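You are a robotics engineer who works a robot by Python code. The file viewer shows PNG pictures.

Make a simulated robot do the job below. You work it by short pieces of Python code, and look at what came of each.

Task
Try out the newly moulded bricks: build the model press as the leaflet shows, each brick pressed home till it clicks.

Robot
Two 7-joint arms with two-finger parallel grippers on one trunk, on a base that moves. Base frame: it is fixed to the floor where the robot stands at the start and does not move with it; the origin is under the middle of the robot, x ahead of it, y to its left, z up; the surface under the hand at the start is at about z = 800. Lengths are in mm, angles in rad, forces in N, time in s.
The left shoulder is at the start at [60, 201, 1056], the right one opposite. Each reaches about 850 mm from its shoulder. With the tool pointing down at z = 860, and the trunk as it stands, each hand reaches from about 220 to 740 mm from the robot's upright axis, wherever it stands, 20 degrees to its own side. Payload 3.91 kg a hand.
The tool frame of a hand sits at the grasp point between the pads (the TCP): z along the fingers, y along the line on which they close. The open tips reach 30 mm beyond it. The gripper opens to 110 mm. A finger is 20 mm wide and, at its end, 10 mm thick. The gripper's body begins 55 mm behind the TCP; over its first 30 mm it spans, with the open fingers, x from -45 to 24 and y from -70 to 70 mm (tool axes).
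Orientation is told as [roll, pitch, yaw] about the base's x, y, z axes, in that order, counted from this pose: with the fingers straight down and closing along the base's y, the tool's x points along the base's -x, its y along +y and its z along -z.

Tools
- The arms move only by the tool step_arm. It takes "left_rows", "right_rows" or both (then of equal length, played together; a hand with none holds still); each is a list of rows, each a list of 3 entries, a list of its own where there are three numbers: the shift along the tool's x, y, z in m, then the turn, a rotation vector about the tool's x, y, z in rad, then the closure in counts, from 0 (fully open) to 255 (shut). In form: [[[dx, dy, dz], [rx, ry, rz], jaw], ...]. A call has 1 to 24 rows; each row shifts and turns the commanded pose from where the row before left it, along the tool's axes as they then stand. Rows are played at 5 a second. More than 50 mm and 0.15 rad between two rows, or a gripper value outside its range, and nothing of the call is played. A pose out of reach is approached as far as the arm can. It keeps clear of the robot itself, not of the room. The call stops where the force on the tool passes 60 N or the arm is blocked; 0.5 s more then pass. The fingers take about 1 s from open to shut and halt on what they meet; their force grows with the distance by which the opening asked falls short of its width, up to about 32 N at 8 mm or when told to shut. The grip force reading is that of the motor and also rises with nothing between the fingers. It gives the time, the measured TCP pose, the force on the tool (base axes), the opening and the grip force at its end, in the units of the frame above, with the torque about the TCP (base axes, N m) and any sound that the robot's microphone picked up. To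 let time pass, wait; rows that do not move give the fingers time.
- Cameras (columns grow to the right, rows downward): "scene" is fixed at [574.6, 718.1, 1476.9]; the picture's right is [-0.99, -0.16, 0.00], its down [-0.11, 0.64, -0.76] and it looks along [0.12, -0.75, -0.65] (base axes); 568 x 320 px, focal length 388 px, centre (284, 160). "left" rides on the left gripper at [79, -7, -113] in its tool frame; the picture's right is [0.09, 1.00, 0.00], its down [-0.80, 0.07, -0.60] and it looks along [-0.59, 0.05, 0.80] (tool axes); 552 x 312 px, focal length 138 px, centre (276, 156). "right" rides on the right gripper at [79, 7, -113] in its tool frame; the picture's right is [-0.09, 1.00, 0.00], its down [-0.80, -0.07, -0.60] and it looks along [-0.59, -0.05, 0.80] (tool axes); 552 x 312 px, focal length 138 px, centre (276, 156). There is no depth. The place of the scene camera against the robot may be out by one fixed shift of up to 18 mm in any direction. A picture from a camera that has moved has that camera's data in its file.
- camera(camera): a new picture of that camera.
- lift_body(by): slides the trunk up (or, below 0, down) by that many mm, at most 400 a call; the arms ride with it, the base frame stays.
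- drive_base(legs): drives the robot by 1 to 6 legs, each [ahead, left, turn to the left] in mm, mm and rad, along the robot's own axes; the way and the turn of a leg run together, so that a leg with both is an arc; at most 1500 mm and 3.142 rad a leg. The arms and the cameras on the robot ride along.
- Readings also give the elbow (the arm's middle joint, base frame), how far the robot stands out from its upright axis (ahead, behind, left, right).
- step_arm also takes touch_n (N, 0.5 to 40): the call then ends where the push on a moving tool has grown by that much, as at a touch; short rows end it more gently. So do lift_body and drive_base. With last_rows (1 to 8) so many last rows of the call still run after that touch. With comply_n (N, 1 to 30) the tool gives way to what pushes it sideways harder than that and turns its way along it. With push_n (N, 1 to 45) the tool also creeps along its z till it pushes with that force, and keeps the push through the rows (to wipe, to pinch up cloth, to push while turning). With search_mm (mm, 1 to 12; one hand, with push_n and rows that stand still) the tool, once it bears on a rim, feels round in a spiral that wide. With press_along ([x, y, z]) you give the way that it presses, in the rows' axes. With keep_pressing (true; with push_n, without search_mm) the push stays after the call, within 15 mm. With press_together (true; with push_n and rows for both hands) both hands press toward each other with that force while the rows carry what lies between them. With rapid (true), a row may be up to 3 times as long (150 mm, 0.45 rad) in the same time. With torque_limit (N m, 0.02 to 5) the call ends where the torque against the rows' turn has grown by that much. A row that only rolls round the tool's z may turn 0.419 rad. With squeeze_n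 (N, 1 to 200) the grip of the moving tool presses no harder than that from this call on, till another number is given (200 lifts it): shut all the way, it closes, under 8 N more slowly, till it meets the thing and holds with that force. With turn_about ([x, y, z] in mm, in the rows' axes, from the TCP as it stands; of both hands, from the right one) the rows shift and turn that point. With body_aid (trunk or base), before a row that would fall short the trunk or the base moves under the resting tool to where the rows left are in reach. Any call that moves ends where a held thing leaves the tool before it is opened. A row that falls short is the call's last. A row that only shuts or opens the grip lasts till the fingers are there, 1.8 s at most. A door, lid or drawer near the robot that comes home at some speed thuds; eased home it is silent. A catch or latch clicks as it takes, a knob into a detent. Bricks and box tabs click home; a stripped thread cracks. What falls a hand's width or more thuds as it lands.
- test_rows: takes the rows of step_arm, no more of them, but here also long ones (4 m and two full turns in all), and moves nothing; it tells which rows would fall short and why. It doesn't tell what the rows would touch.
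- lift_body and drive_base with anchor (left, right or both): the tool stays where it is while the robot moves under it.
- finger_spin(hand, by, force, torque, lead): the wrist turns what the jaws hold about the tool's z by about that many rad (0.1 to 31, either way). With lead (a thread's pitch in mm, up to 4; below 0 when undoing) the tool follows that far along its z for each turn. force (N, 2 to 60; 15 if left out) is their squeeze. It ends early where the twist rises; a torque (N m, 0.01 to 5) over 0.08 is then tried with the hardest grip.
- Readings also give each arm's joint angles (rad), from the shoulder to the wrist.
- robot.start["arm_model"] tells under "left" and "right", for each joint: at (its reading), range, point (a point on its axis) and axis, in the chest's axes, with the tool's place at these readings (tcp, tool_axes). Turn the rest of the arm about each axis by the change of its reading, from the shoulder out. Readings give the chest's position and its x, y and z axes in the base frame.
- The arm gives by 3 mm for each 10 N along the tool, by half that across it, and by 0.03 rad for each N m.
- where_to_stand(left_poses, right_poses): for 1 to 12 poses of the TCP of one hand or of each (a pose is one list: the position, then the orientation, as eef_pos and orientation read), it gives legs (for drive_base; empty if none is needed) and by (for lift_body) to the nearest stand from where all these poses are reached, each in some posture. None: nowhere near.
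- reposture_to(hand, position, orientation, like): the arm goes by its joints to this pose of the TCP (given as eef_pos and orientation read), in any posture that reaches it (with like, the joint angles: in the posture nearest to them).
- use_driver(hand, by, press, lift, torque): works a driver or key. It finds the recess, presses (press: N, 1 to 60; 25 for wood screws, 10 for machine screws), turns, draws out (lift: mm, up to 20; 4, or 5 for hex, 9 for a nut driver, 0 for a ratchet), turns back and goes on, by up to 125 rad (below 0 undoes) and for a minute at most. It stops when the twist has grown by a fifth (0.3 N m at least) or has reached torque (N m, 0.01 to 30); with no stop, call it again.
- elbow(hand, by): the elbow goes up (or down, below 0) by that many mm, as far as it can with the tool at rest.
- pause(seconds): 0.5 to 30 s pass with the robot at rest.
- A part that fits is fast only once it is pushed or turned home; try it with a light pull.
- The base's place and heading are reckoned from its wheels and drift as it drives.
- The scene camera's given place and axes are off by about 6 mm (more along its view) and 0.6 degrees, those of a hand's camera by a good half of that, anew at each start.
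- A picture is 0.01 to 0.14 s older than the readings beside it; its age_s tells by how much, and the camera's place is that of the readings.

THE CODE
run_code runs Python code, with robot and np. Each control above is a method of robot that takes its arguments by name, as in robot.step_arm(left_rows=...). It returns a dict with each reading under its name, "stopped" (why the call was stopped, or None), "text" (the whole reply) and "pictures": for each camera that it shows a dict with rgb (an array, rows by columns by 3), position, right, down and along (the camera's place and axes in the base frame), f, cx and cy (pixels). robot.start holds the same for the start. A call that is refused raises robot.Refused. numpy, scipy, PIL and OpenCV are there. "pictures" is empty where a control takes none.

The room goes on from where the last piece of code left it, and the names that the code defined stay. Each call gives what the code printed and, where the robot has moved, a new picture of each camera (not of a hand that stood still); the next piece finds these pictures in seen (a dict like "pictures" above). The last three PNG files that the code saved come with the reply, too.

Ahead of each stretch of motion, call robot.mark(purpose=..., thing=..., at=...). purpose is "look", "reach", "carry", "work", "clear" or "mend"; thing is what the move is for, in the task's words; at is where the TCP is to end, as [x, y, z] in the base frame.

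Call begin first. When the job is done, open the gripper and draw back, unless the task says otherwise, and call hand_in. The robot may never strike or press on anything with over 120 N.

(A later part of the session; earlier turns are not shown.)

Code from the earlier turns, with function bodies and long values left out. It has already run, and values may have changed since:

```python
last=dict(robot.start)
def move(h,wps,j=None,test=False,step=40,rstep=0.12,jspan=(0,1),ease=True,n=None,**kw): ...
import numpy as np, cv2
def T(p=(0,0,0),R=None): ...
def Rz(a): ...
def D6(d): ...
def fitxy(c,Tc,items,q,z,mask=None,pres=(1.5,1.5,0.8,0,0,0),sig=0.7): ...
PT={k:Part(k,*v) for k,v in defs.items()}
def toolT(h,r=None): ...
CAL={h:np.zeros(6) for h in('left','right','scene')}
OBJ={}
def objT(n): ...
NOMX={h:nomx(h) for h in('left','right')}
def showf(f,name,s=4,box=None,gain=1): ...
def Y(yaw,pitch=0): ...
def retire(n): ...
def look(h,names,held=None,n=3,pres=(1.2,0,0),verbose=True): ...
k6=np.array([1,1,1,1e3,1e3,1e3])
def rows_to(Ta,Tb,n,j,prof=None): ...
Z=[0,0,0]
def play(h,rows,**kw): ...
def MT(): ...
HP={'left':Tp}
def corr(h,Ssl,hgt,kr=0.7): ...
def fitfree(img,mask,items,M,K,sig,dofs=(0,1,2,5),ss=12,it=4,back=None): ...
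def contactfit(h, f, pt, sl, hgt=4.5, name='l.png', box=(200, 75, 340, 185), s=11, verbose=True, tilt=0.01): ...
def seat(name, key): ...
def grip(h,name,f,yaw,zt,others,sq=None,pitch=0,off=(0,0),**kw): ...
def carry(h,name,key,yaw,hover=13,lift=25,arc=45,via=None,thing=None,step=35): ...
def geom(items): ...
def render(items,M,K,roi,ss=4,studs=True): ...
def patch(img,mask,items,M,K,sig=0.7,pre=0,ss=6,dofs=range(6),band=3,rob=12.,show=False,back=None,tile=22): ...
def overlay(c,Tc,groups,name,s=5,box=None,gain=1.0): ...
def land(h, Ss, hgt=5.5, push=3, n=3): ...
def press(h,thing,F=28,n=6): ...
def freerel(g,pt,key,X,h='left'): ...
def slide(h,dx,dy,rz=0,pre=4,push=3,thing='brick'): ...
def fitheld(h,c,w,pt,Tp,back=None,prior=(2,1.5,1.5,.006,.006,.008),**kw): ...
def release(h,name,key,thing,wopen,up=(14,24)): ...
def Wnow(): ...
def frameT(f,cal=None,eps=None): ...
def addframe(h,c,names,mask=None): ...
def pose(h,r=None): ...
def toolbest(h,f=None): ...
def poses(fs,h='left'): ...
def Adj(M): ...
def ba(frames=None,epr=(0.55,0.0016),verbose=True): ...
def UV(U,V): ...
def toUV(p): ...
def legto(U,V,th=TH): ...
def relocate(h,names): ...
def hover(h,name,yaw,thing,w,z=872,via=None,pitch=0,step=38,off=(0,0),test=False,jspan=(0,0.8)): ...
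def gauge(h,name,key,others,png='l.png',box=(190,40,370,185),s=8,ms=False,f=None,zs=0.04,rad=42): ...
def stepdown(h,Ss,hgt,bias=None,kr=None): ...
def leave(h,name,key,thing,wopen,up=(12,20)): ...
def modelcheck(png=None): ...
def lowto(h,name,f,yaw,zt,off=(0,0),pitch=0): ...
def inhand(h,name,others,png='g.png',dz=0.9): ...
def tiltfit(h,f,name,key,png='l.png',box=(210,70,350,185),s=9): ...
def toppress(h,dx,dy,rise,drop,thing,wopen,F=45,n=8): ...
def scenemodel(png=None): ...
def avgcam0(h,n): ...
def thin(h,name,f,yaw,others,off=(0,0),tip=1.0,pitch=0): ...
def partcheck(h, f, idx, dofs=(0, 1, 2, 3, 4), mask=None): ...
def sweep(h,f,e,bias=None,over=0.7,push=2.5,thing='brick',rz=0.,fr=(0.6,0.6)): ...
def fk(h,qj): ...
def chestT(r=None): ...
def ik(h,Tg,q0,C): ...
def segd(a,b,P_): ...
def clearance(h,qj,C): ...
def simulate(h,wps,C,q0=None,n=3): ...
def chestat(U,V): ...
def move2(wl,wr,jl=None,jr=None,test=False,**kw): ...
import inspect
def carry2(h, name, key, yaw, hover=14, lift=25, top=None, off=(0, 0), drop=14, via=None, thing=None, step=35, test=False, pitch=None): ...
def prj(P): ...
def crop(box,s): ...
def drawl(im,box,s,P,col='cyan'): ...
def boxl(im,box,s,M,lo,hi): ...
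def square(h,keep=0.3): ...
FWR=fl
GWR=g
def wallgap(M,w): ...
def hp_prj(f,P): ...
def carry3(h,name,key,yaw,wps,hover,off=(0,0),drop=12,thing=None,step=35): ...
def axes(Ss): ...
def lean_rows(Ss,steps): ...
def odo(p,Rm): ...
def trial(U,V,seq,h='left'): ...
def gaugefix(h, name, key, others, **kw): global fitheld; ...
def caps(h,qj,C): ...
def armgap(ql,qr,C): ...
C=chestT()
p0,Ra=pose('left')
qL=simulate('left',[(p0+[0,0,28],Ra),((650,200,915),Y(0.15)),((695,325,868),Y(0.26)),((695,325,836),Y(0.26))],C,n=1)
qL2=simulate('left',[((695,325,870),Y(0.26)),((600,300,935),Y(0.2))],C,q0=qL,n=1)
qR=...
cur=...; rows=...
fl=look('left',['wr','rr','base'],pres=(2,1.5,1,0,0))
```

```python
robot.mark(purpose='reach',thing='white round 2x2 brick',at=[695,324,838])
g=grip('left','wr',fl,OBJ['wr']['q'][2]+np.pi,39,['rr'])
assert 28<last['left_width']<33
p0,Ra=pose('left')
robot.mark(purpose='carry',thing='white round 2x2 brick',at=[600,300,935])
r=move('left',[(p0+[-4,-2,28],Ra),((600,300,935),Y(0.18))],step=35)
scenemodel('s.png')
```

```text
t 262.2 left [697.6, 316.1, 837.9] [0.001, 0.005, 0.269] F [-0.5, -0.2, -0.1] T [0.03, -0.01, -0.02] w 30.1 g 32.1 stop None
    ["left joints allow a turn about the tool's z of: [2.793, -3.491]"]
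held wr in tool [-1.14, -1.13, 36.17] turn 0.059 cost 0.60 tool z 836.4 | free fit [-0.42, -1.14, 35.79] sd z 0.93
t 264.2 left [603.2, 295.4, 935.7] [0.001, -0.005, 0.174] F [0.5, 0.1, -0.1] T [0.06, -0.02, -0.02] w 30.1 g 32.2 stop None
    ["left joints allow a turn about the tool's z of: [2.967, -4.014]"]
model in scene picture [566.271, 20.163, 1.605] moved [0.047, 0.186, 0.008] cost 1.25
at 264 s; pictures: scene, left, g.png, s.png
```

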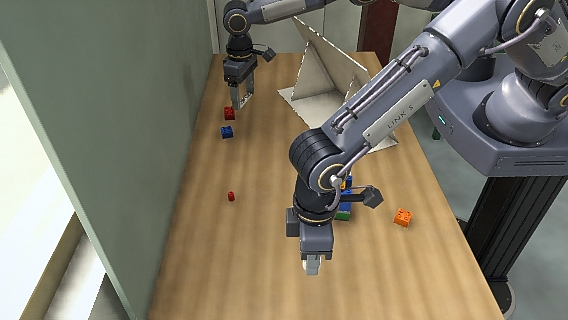

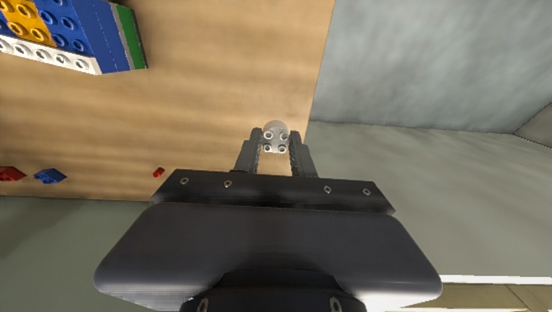

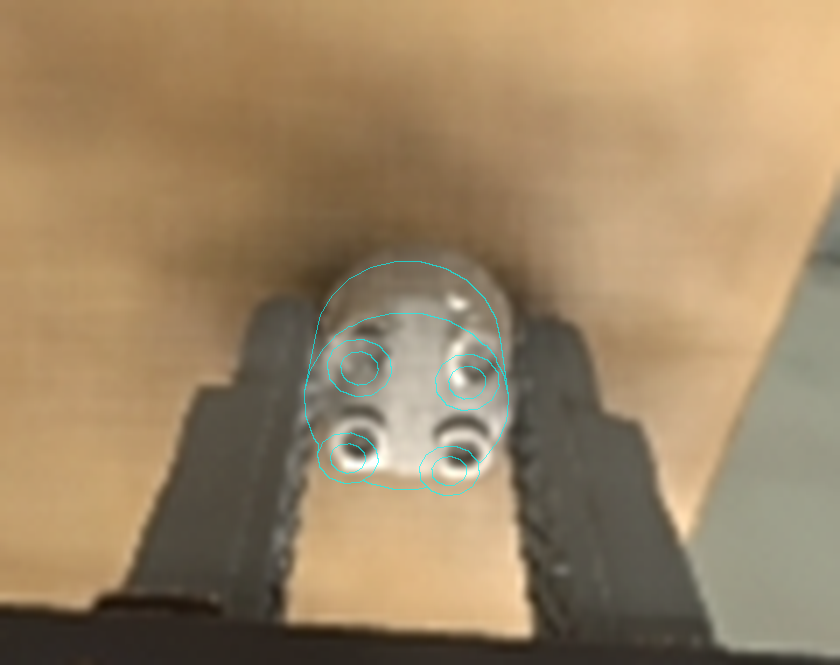

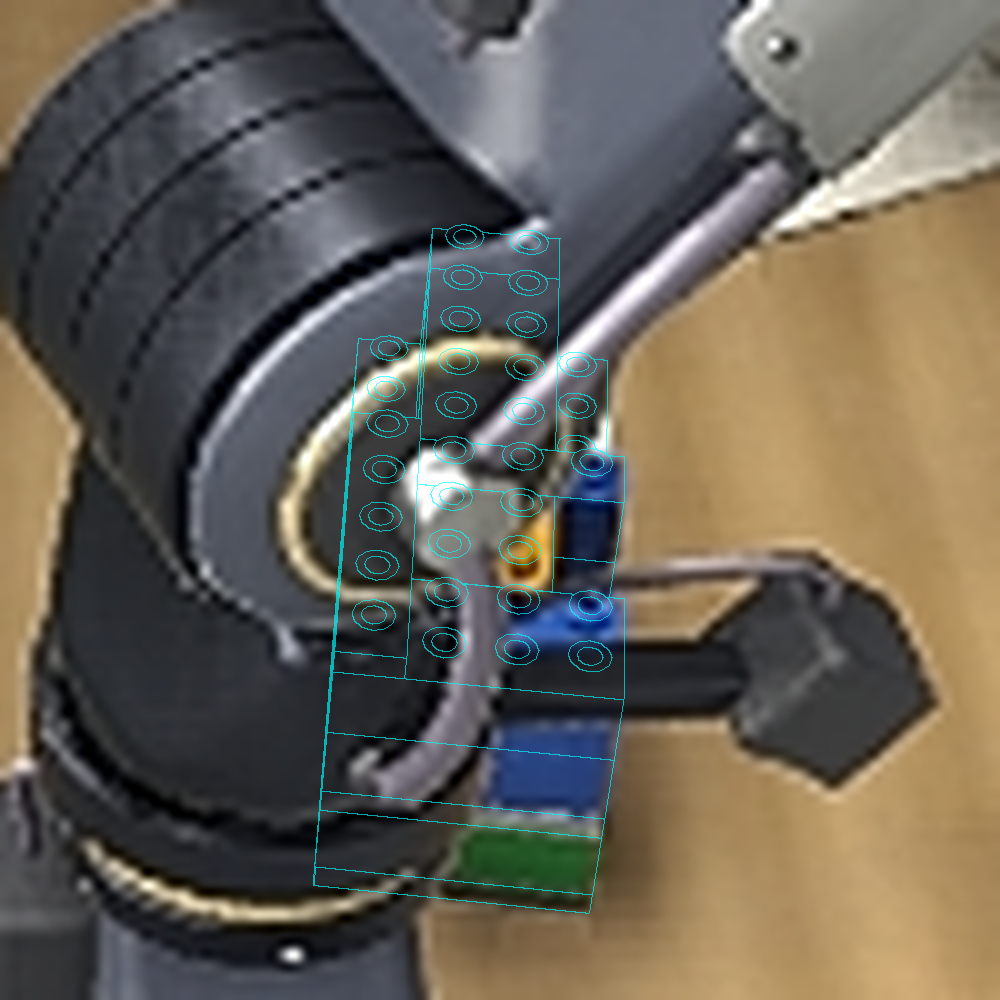

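```python
retire('base'); OBJ['base']['q']=np.array([566.2,20.0,1.597])
c=avgcam0('left',4)
X=HP['left'].copy(); a=np.arctan2(X[1,0],X[0,0]); X=T([1.0,0.4,36.6],Rz(-a)@X[:3,:3])
for cc,nm in((g['c'],'grip'),(c,'now')):
    X1,cost,sd=fitheld('left',cc,30.1,PT['wr'],X,prior=(2,1,0.05,.002,.002,.08),pres=(1,0.6,0,0,0,0,0))
    X2,c2,sd2=fitheld('left',cc,30.1,PT['wr'],X1,prior=(3,2,3,.002,.002,.05),pres=(0,0,0,0))
    print(nm,X1[:3,3].round(2).tolist(),'turn %.3f'%np.arctan2(X1[1,0],X1[0,0]),round(cost,2),(sd*k6).round(2).tolist(),'| free',X2[:3,3].round(2).tolist(),round(c2,2))
    overlay(cc,NOMX['left']@D6(CAL['left']),[([(PT['wr'],np.eye(4))],X1)],nm+'.png',18,(250,110,302,162),1.2)
HP['left']=X1
```

```text
grip [1.68, 0.42, 36.6] turn 0.030 0.33 [0.06, 0.05, 0.05, 0.1, 0.1, 5.1] | free [1.78, 0.41, 36.44] 0.33
now [1.58, 0.35, 36.6] turn 0.013 0.33 [0.05, 0.04, 0.05, 0.1, 0.1, 3.69] | free [1.73, 0.33, 36.36] 0.34
at 264 s; pictures: grip.png, now.png
```

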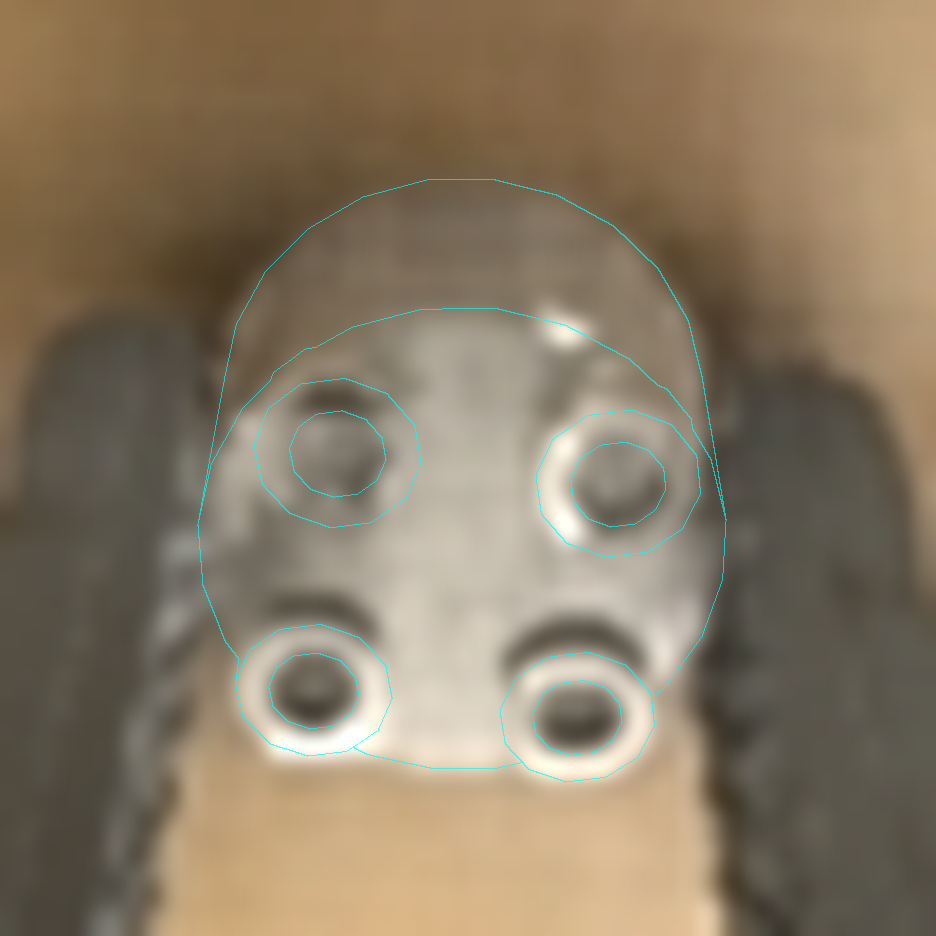

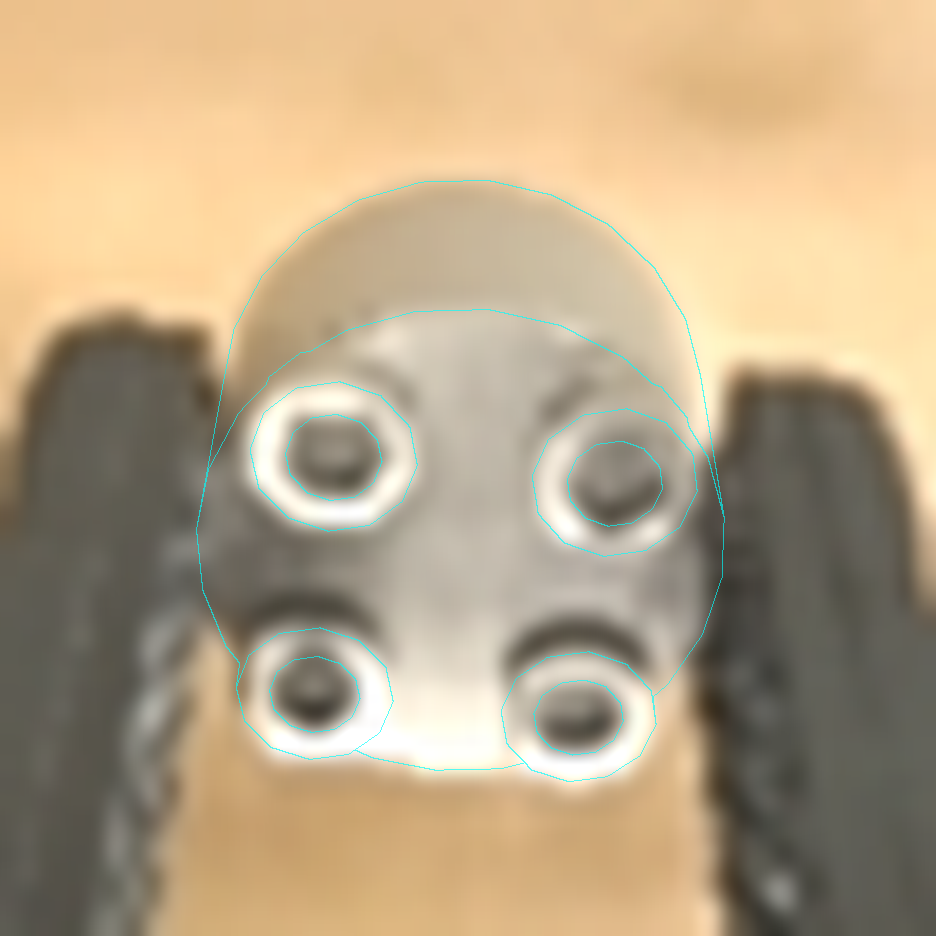

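```python
c=avgcam0('right',4)
X1,cost,sd=fitheld('right',c,79.3,PT['w15A'],HP['right'],prior=(2,1,0.05,.002,.002,.01),pres=(1,0.6,0,0,0))
X2,c2,sd2=fitheld('right',c,79.3,PT['w15A'],X1,prior=(3,2,3,.002,.002,.01),pres=(0,0,0,0))
print(HP['right'][:3,3],X1[:3,3],round(cost,2),X2[:3,3])
assert np.linalg.norm(X1[:3,3]-HP['right'][:3,3])<1
HP['right']=X1; square('right',0.5)
r=carry3('right','w15A','w15f',0.03,[((745,-55,943),Y(-0.1)),((610,42,935),Y(0.02))],hover=13,drop=9,thing='white 1x5 plate')
f,Ss,e=gauge('right','w15A','w15f',['org','rr'],ms=True,box=(160,60,350,185))
```

```text
[-1.1 -0.9 31.3] [-1.6 -0.8 31.3] 0.35 [-0.9 -1.  30. ]
target [539.5  60.1 901.1] [-0.4  0.8 21.4]
t 267.7 right [540.7, 54.2, 915.1] [-0.001, 0.0, 0.007] F [-0.4, 0.1, -0.3] T [-0.01, -0.01, -0.01] w 79.3 g 31.7 stop None
    ["right joints allow a turn about the tool's z of: [2.443, -4.363]"]
model refit [ 0.2  0.2  0.1  0.1 -0.  -1.7] local [0.0, 0.04] 0.3 | held change [-0.3  0.2  0.   2. ] 0.46
  OFF SLOT: tool x 1.17  tool y -0.75  height 13.17 | tilt -0.9 2.0  turn -2.3 mrad
at 268 s; pictures: scene, right, l.png
```

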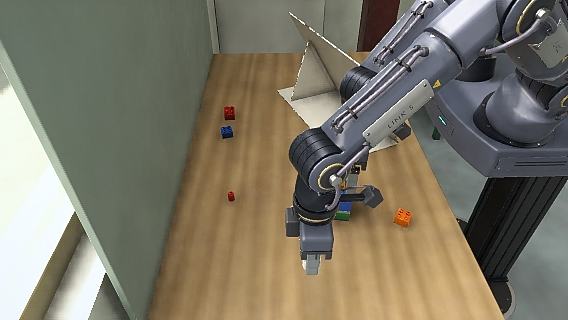

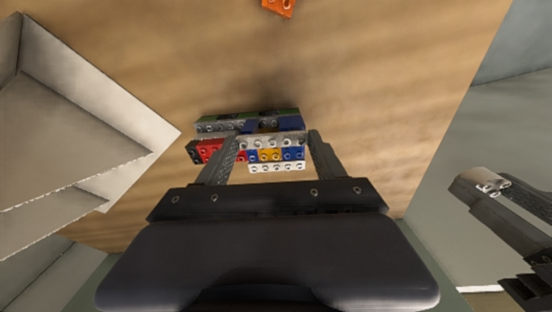

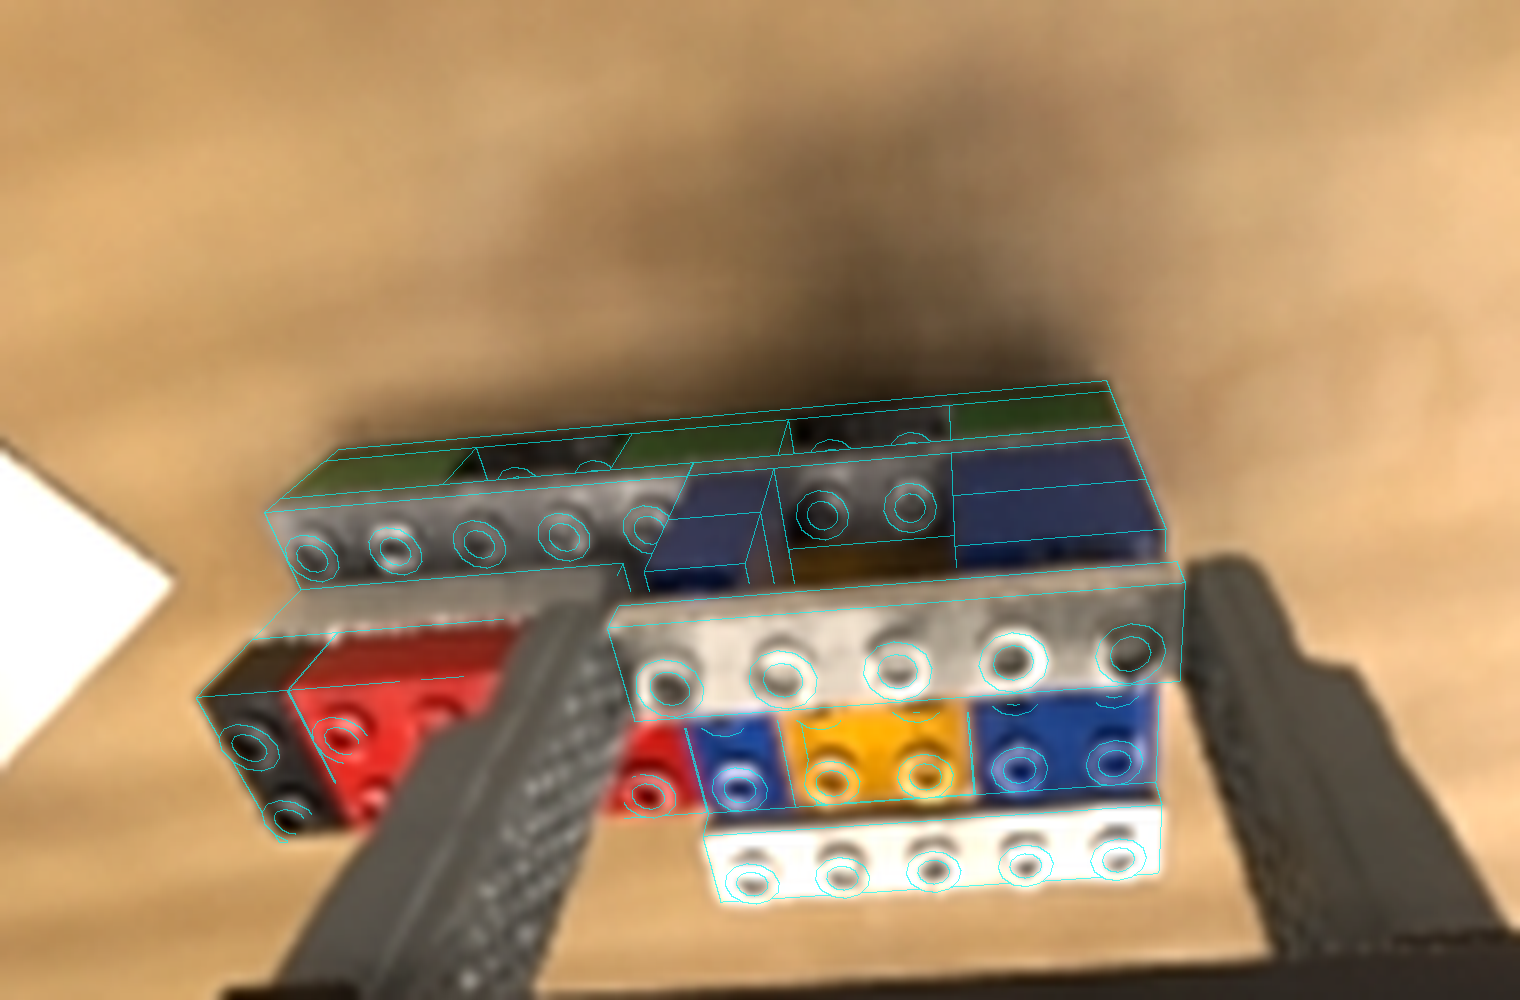

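```python
X=HP['right'].copy(); X[:3,3]+=np.array([0.55,-0.05,-1.0])*0.8; HP['right']=X; square('right',0.5)
r=stepdown('right',Ss,7.5,bias=(0.6,0))
f,Ss,e=gauge('right','w15A','w15f',['org','rr'],png=None)
```

```text
t 268.5 right [543.2, 54.7, 908.2] [-0.004, 0.002, 0.015] F [0.3, 0.1, -0.4] T [-0.01, -0.02, 0.02] w 79.3 g 31.8 stop None
    ["right joints allow a turn about the tool's z of: [2.443, -4.363]"]
model refit [ 0.2 -0.3  0.2 -0.1 -0.4 -1.8] local [0.05, 0.01] 0.35 | held change [0.  0.  0.  3.2] 0.47
  OFF SLOT: tool x -0.11  tool y 0.34  height 6.14 | tilt -1.1 4.5  turn 6.0 mrad
at 269 s; pictures: scene, right
```

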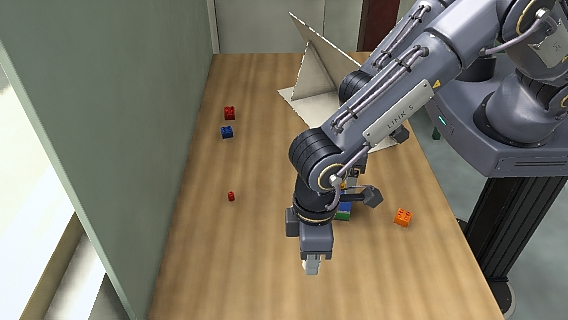

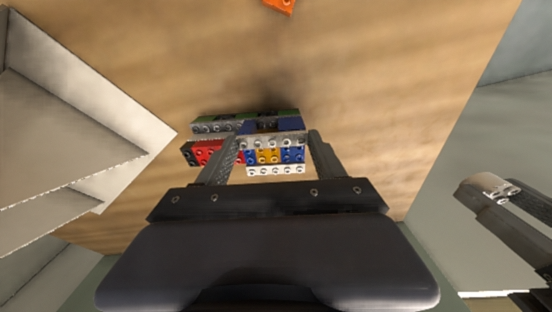

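```python
r=sweep('right',f,e,bias=(0.1,0.15),thing='white 1x5 plate',over=0.0,fr=(0.8,0.8),rz=0.003)
square('right',0.5)
f,Ss,e=gauge('right','w15A','w15f',['org','rr'],box=(210,100,340,180),s=11)
```

```text
t 270.1 right [541.2, 56.4, 905.8] [-0.004, 0.002, 0.015] F [0.2, -0.6, 2.5] T [0.0, -0.02, -0.07] w 79.3 g 31.7 stop None
    ["right joints allow a turn about the tool's z of: [2.443, -4.363]"]
model refit [ 0.5 -0.1  0.3  0.1 -0.1  2.4] local [0.05, -0.01] 0.35 | held change [-0.   0.   0.   2.2] 0.48
  OFF SLOT: tool x 0.69  tool y 0.22  height 4.40 | tilt 0.7 3.6  turn -1.9 mrad
at 270 s; pictures: scene, l.png
```

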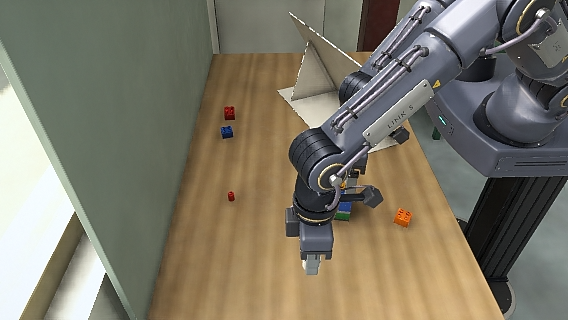

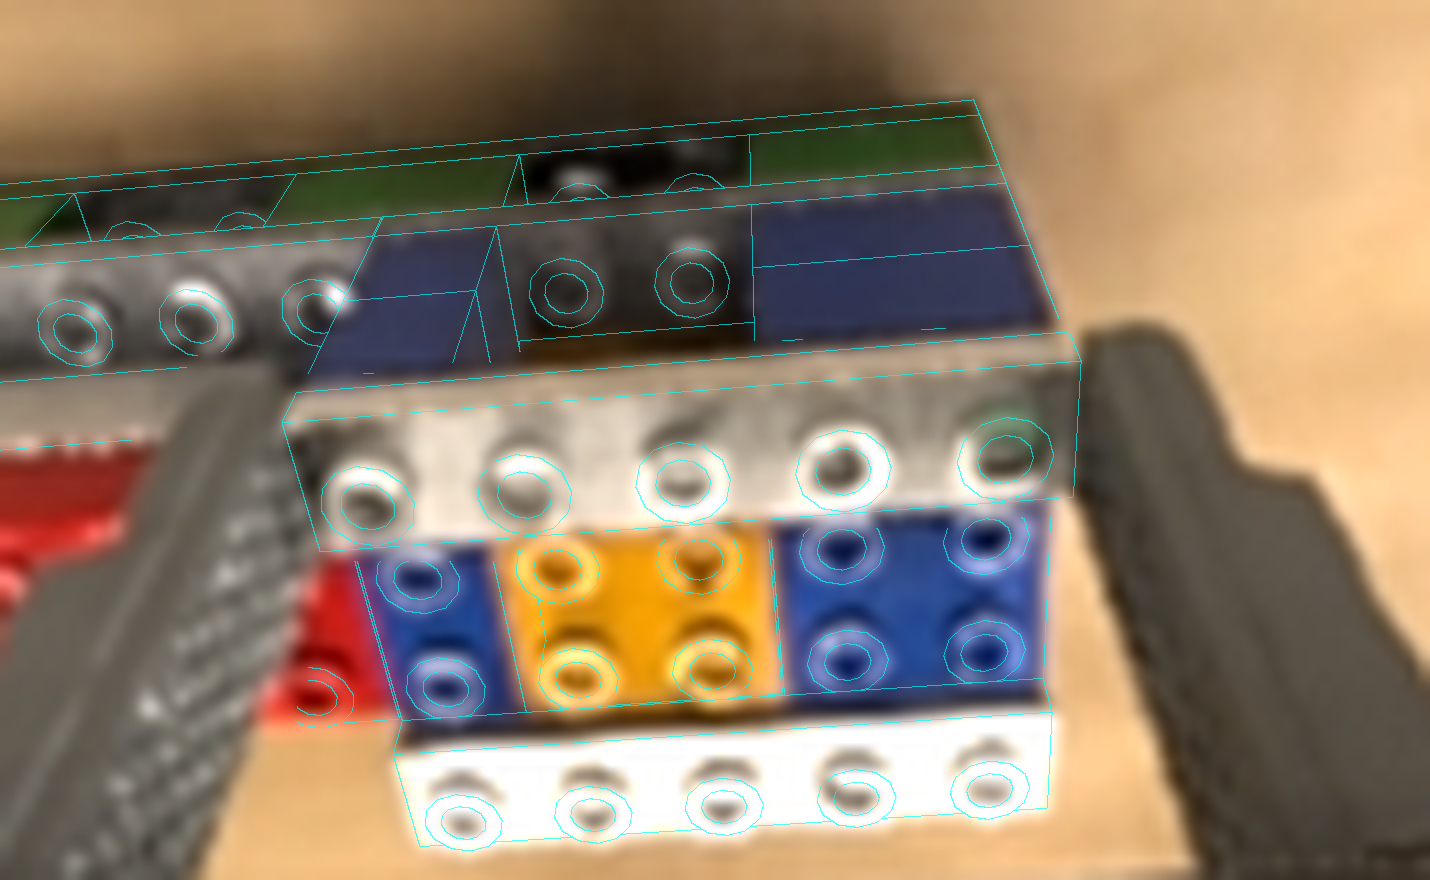

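```python
r=press('right','white 1x5 plate',22,6)
f,Ss,e=gauge('right','w15A','w15f',['org','rr'],box=(210,100,340,180),s=11,zs=0.3)
```

```text
t 271.5 right [542.3, 56.1, 902.2] [-0.002, -0.001, 0.017] F [-2.1, -4.6, 23.1] T [-0.1, 0.07, -0.04] w 79.3 g 32.2 stop None
    ["right joints allow a turn about the tool's z of: [2.443, -4.363]", 'heard: click']
mean [-1.94, -3.8, 16.32]
model refit [ 0.4 -0.2  0.2  0.2 -0.9  1.9] local [0.04, 0.01] 0.34 | held change [0.  0.  0.2 0.5] 0.41
  OFF SLOT: tool x 0.68  tool y 0.31  height 1.30 | tilt -1.5 3.4  turn -1.8 mrad
at 272 s; pictures: scene, right, l.png
```

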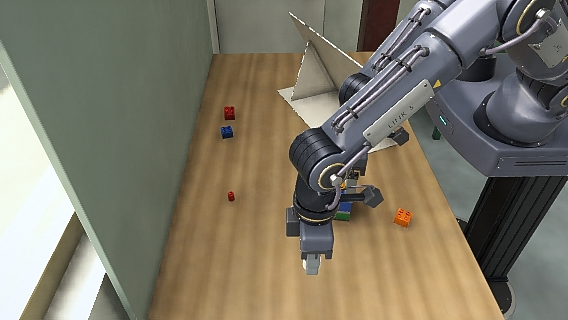

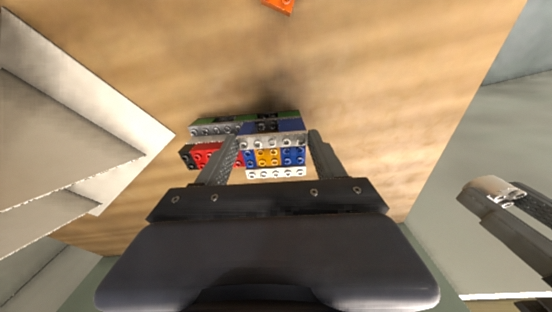

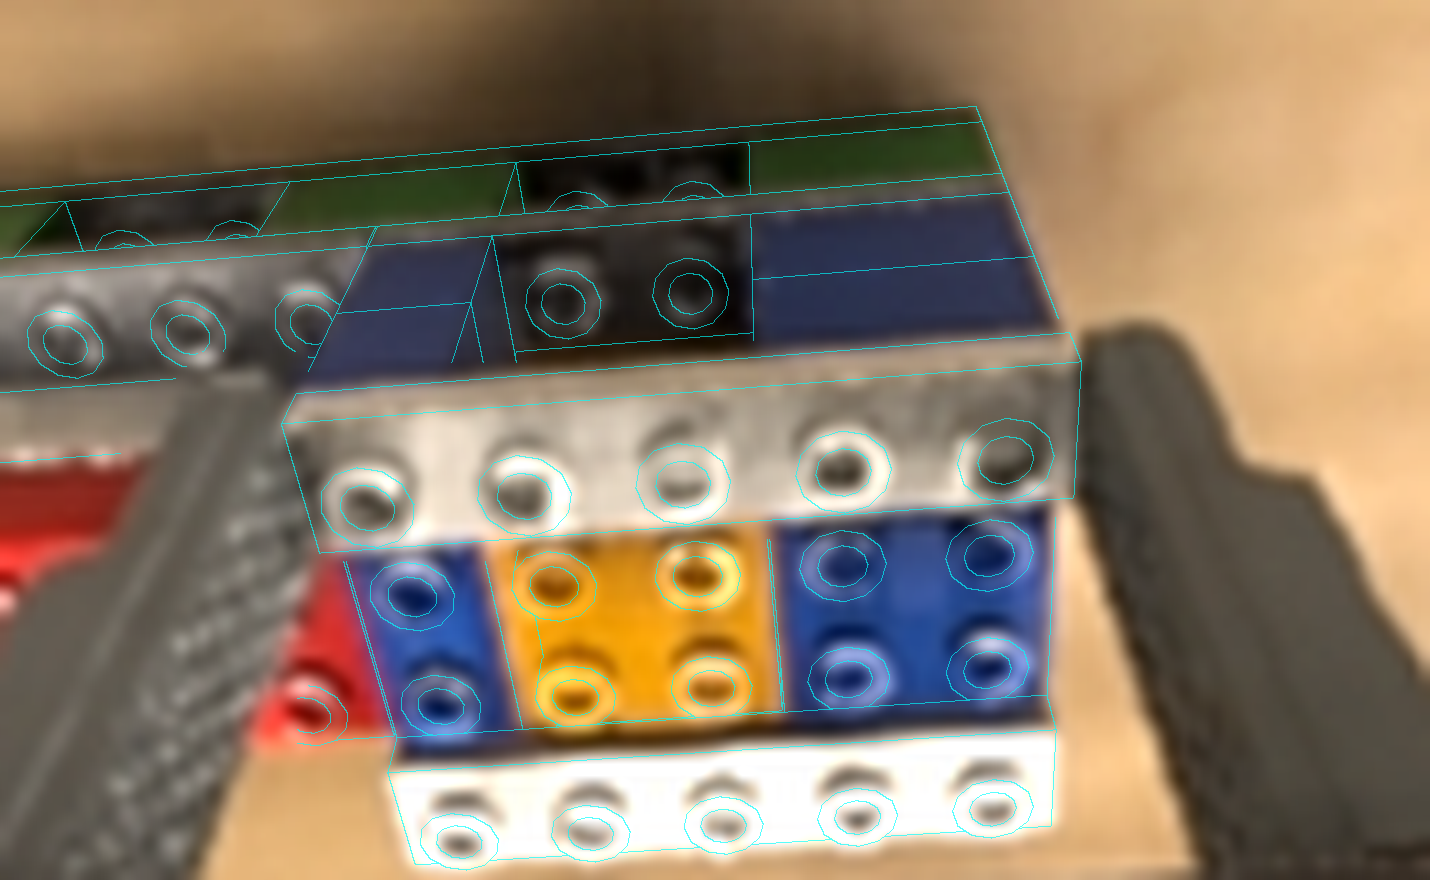

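```python
r=leave('right','w15A','w15f','white 1x5 plate',91,up=(10,18))
fr=look('right',['base','org'],pres=(1.5,1,0,0),verbose=False)
n=len(fr['items']['base'])
for i in (n-1,n-2): partcheck('right',fr,i,dofs=(2,3,4))
showf(fr,'r.png',8,(170,80,350,190))
robot.mark(purpose='clear',thing='white 1x5 plate',at=[830,-190,950])
r=move('right',[((610,42,945),Y(0.02)),((745,-55,950),Y(-0.1)),((830,-190,950),Y(-0.2))],step=42)
```

```text
t 273.0 right [542.7, 55.3, 931.9] [-0.004, 0.003, 0.017] F [-0.1, -0.2, -0.5] T [-0.01, -0.01, -0.01] w 91.2 g 0.0 stop None
    ["right joints allow a turn about the tool's z of: [2.443, -4.363]"]
w15A against its slot [-0.   0.   0.3 -0.4 -2.3  0. ] pixels 864
w15B against its slot [ 0.  -0.   0.8 32.6  2.4 -0. ] pixels 628
t 275.8 right [829.4, -199.2, 949.7] [0.0, 0.0, -0.204] F [0.7, -0.4, 0.1] T [-0.02, 0.03, -0.01] w 91.2 g 0.1 stop None
    ["right joints allow a turn about the tool's z of: [2.618, -3.665]"]
at 276 s; pictures: scene, right, r.png
```

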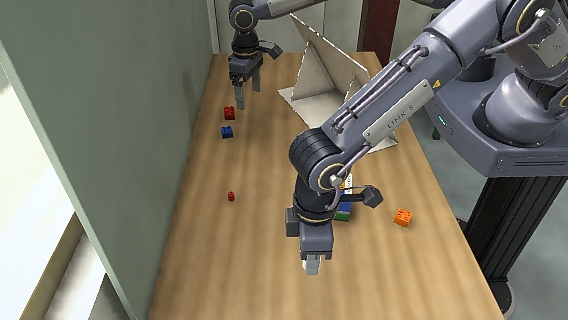

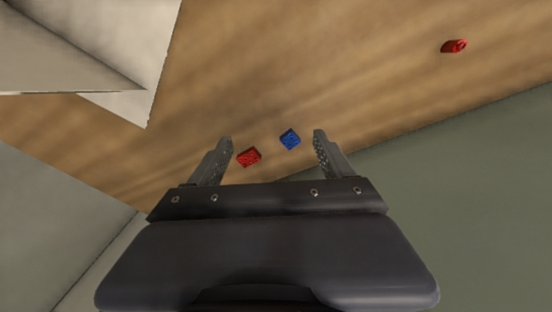

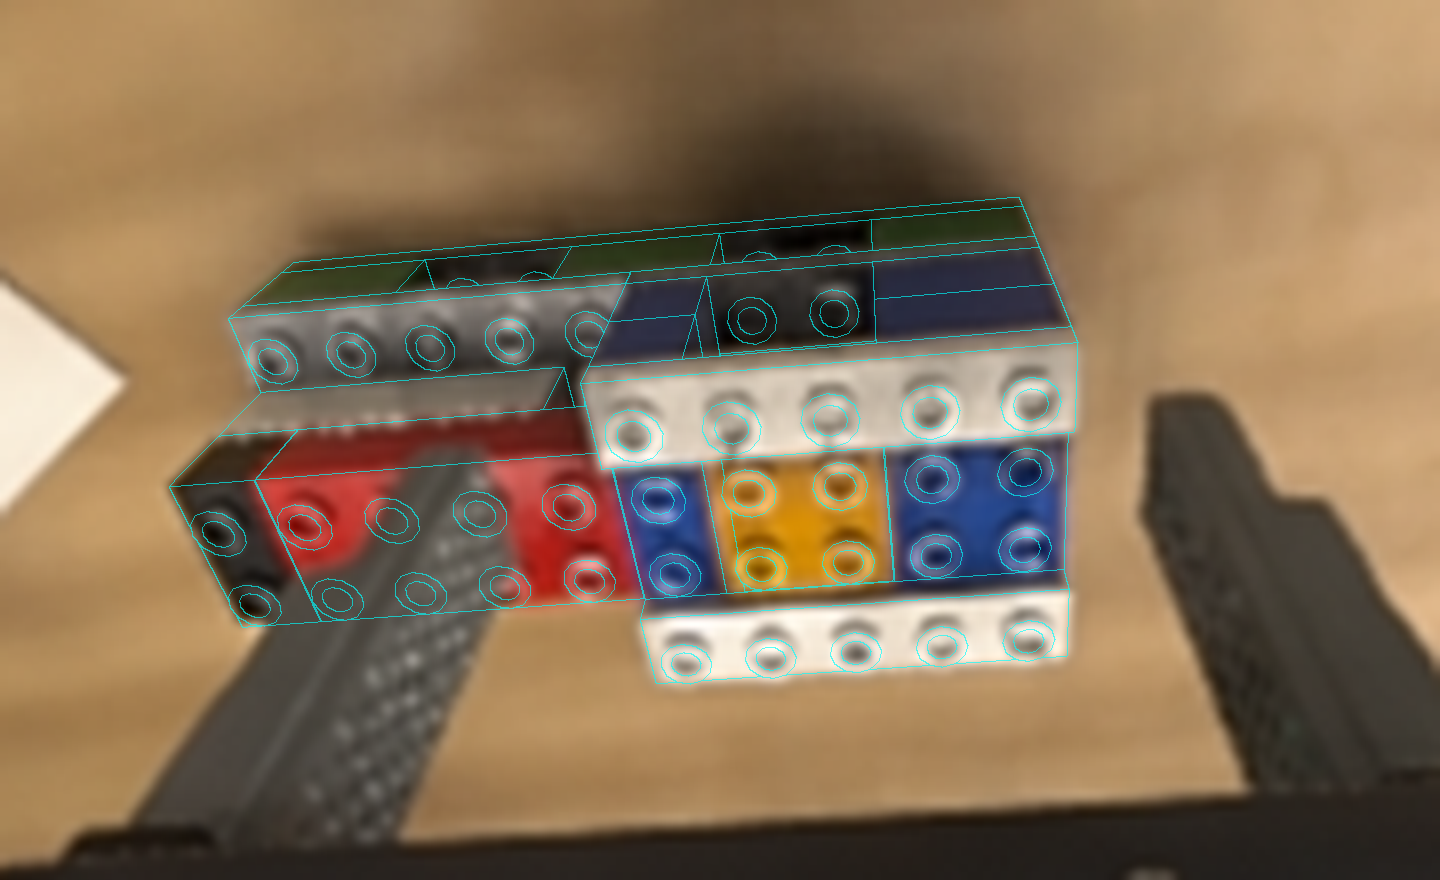

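```python
r=carry3('left','wr','wr',0.03,[((580,110,940),Y(0.1))],hover=11,drop=12,thing='white round 2x2 brick',step=38)
f,Ss,e=gauge('left','wr','wr',['org','rr'],ms=True,box=(225,85,375,180),s=10)
```

```text
target [570.6 -26.5 906.4] [-1.2  5.8 45.8]
t 278.4 left [571.5, -33.2, 919.4] [-0.002, 0.012, 0.039] F [0.8, 0.0, 0.0] T [-0.03, -0.01, -0.01] w 30.1 g 31.8 stop None
    ["left joints allow a turn about the tool's z of: [3.84, -3.84]"]
model refit [-0.   0.1  0.1  0.6 -0.8 -2. ] local [-0.02, 0.02] 0.33 | held change [ 0.4  0.1  0.  -6.6] 0.38
  OFF SLOT: tool x 0.25  tool y -2.31  height 11.40 | tilt 1.6 -3.3  turn -6.1 mrad
at 278 s; pictures: scene, left, l.png
```

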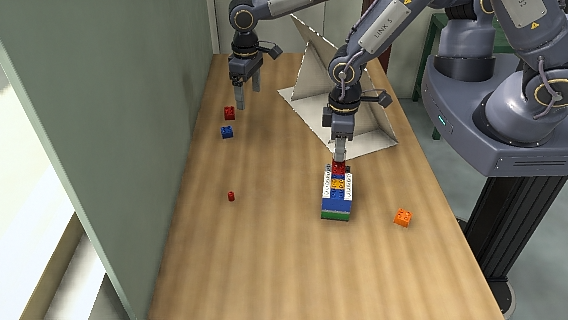

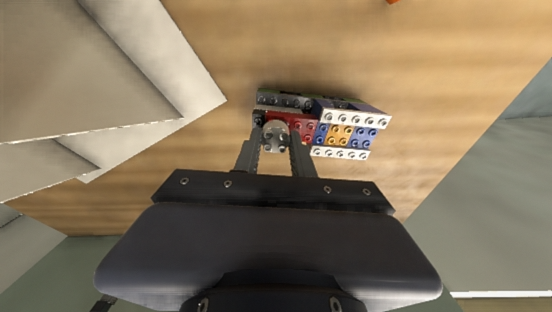

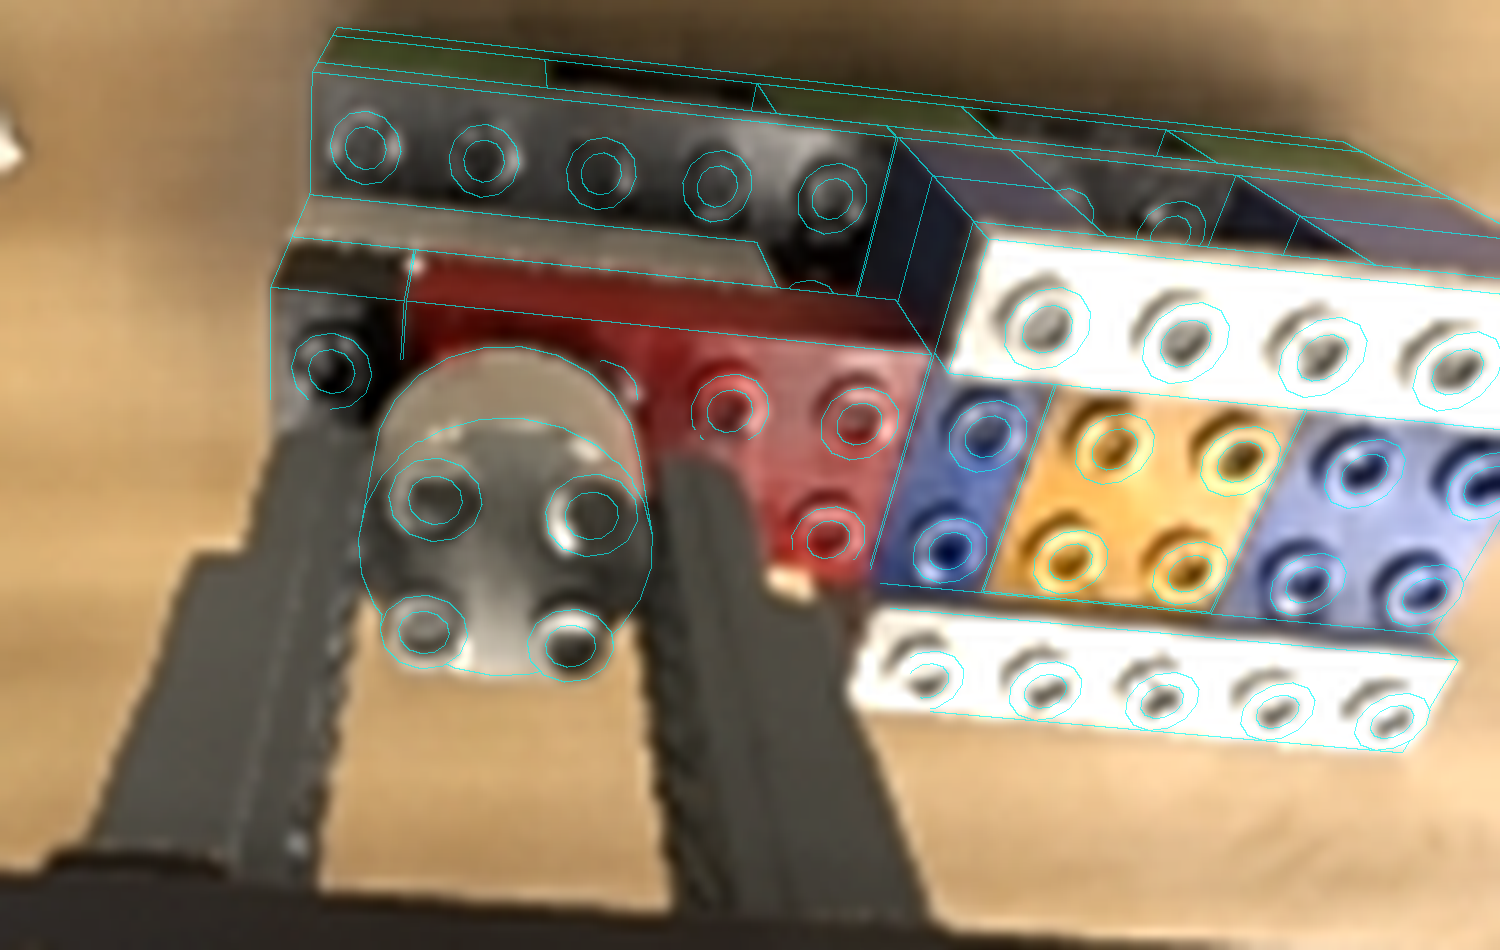

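```python
r=sweep('left',f,e,thing='white round 2x2 brick',over=0.4,fr=(0.6,0.5))
f,Ss,e=gauge('left','wr','wr',['org','rr'],box=(235,95,335,170),s=13)
```

```text
t 280.3 left [571.3, -30.2, 912.9] [-0.001, 0.012, 0.039] F [0.1, 0.3, -0.9] T [0.01, 0.01, 0.0] w 30.1 g 31.7 stop None
    ["left joints allow a turn about the tool's z of: [3.84, -3.84]"]
model refit [ 0.1  0.2  0.2  0.2 -0.2 -0.8] local [-0.02, 0.01] 0.37 | held change [-0.1 -0.2  0.  -7.5] 0.3
  OFF SLOT: tool x -0.26  tool y 1.01  height 4.92 | tilt 1.9 -3.3  turn -14.3 mrad
at 280 s; pictures: scene, left, l.png
```

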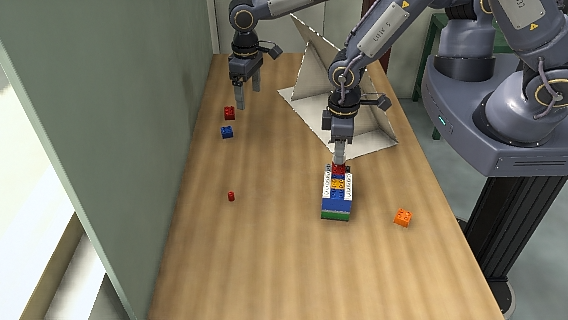

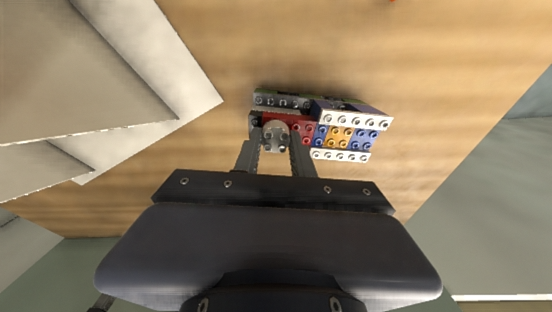

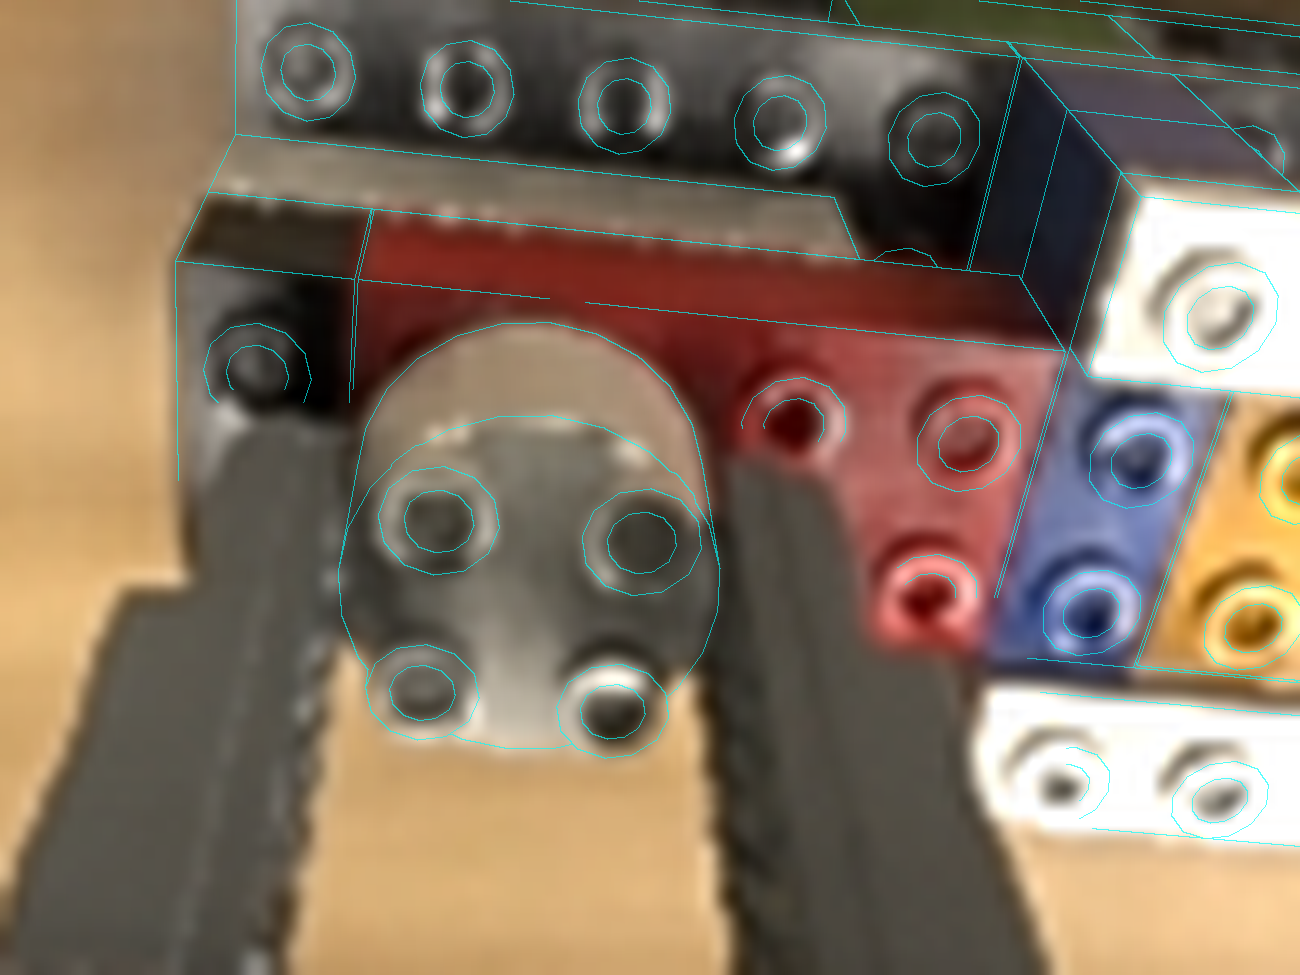

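```python
r=play('left',[[[0,-0.0006,0],[0,0,-0.006],255],[[0,-0.0003,0],Z,255],[Z,Z,255],[Z,Z,255]],push_n=2.5)
f,Ss,e=gauge('left','wr','wr',['org','rr'],png=None)
```

```text
t 281.3 left [572.0, -31.1, 910.5] [-0.001, 0.012, 0.039] F [-0.5, 0.6, 3.1] T [0.03, 0.01, 0.07] w 30.1 g 31.6 stop None
    ["left joints allow a turn about the tool's z of: [3.84, -3.84]"]
model refit [-0.   0.8  0.1  0.2 -0.9 -4.9] local [-0.03, 0.05] 0.37 | held change [ 0.1 -0.   0.   3.7] 0.3
  OFF SLOT: tool x 0.46  tool y 0.10  height 3.11 | tilt 0.3 -2.0  turn -4.6 mrad
at 281 s; pictures: scene
```

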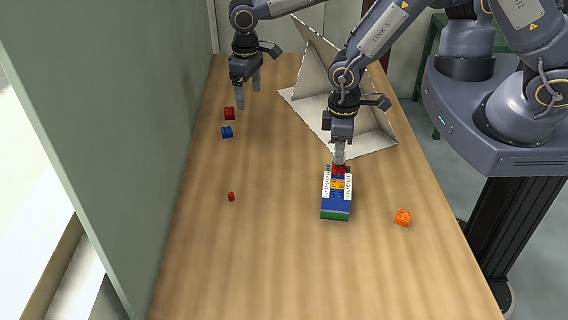

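```python
r=press('left','white round 2x2 brick',25,6)
f,Ss,e=gauge('left','wr','wr',['org','rr'],box=(235,95,335,170),s=13,zs=0.3)
```

```text
t 282.7 left [571.8, -31.3, 907.5] [0.002, 0.007, 0.038] F [-4.6, 2.0, 24.6] T [0.04, 0.05, 0.06] w 30.1 g 32.0 stop None
    ["left joints allow a turn about the tool's z of: [3.84, -3.84]", 'heard: click']
mean [-2.8, 0.88, 18.8]
model refit [ 0.1  0.1  0.1  0.9 -0.6 -7. ] local [-0.01, 0.02] 0.38 | held change [-0.   0.1  0.1  0.2] 0.35
  OFF SLOT: tool x 0.27  tool y -0.03  height -0.20 | tilt -0.8 -1.4  turn -2.8 mrad
at 283 s; pictures: scene, left, l.png
```

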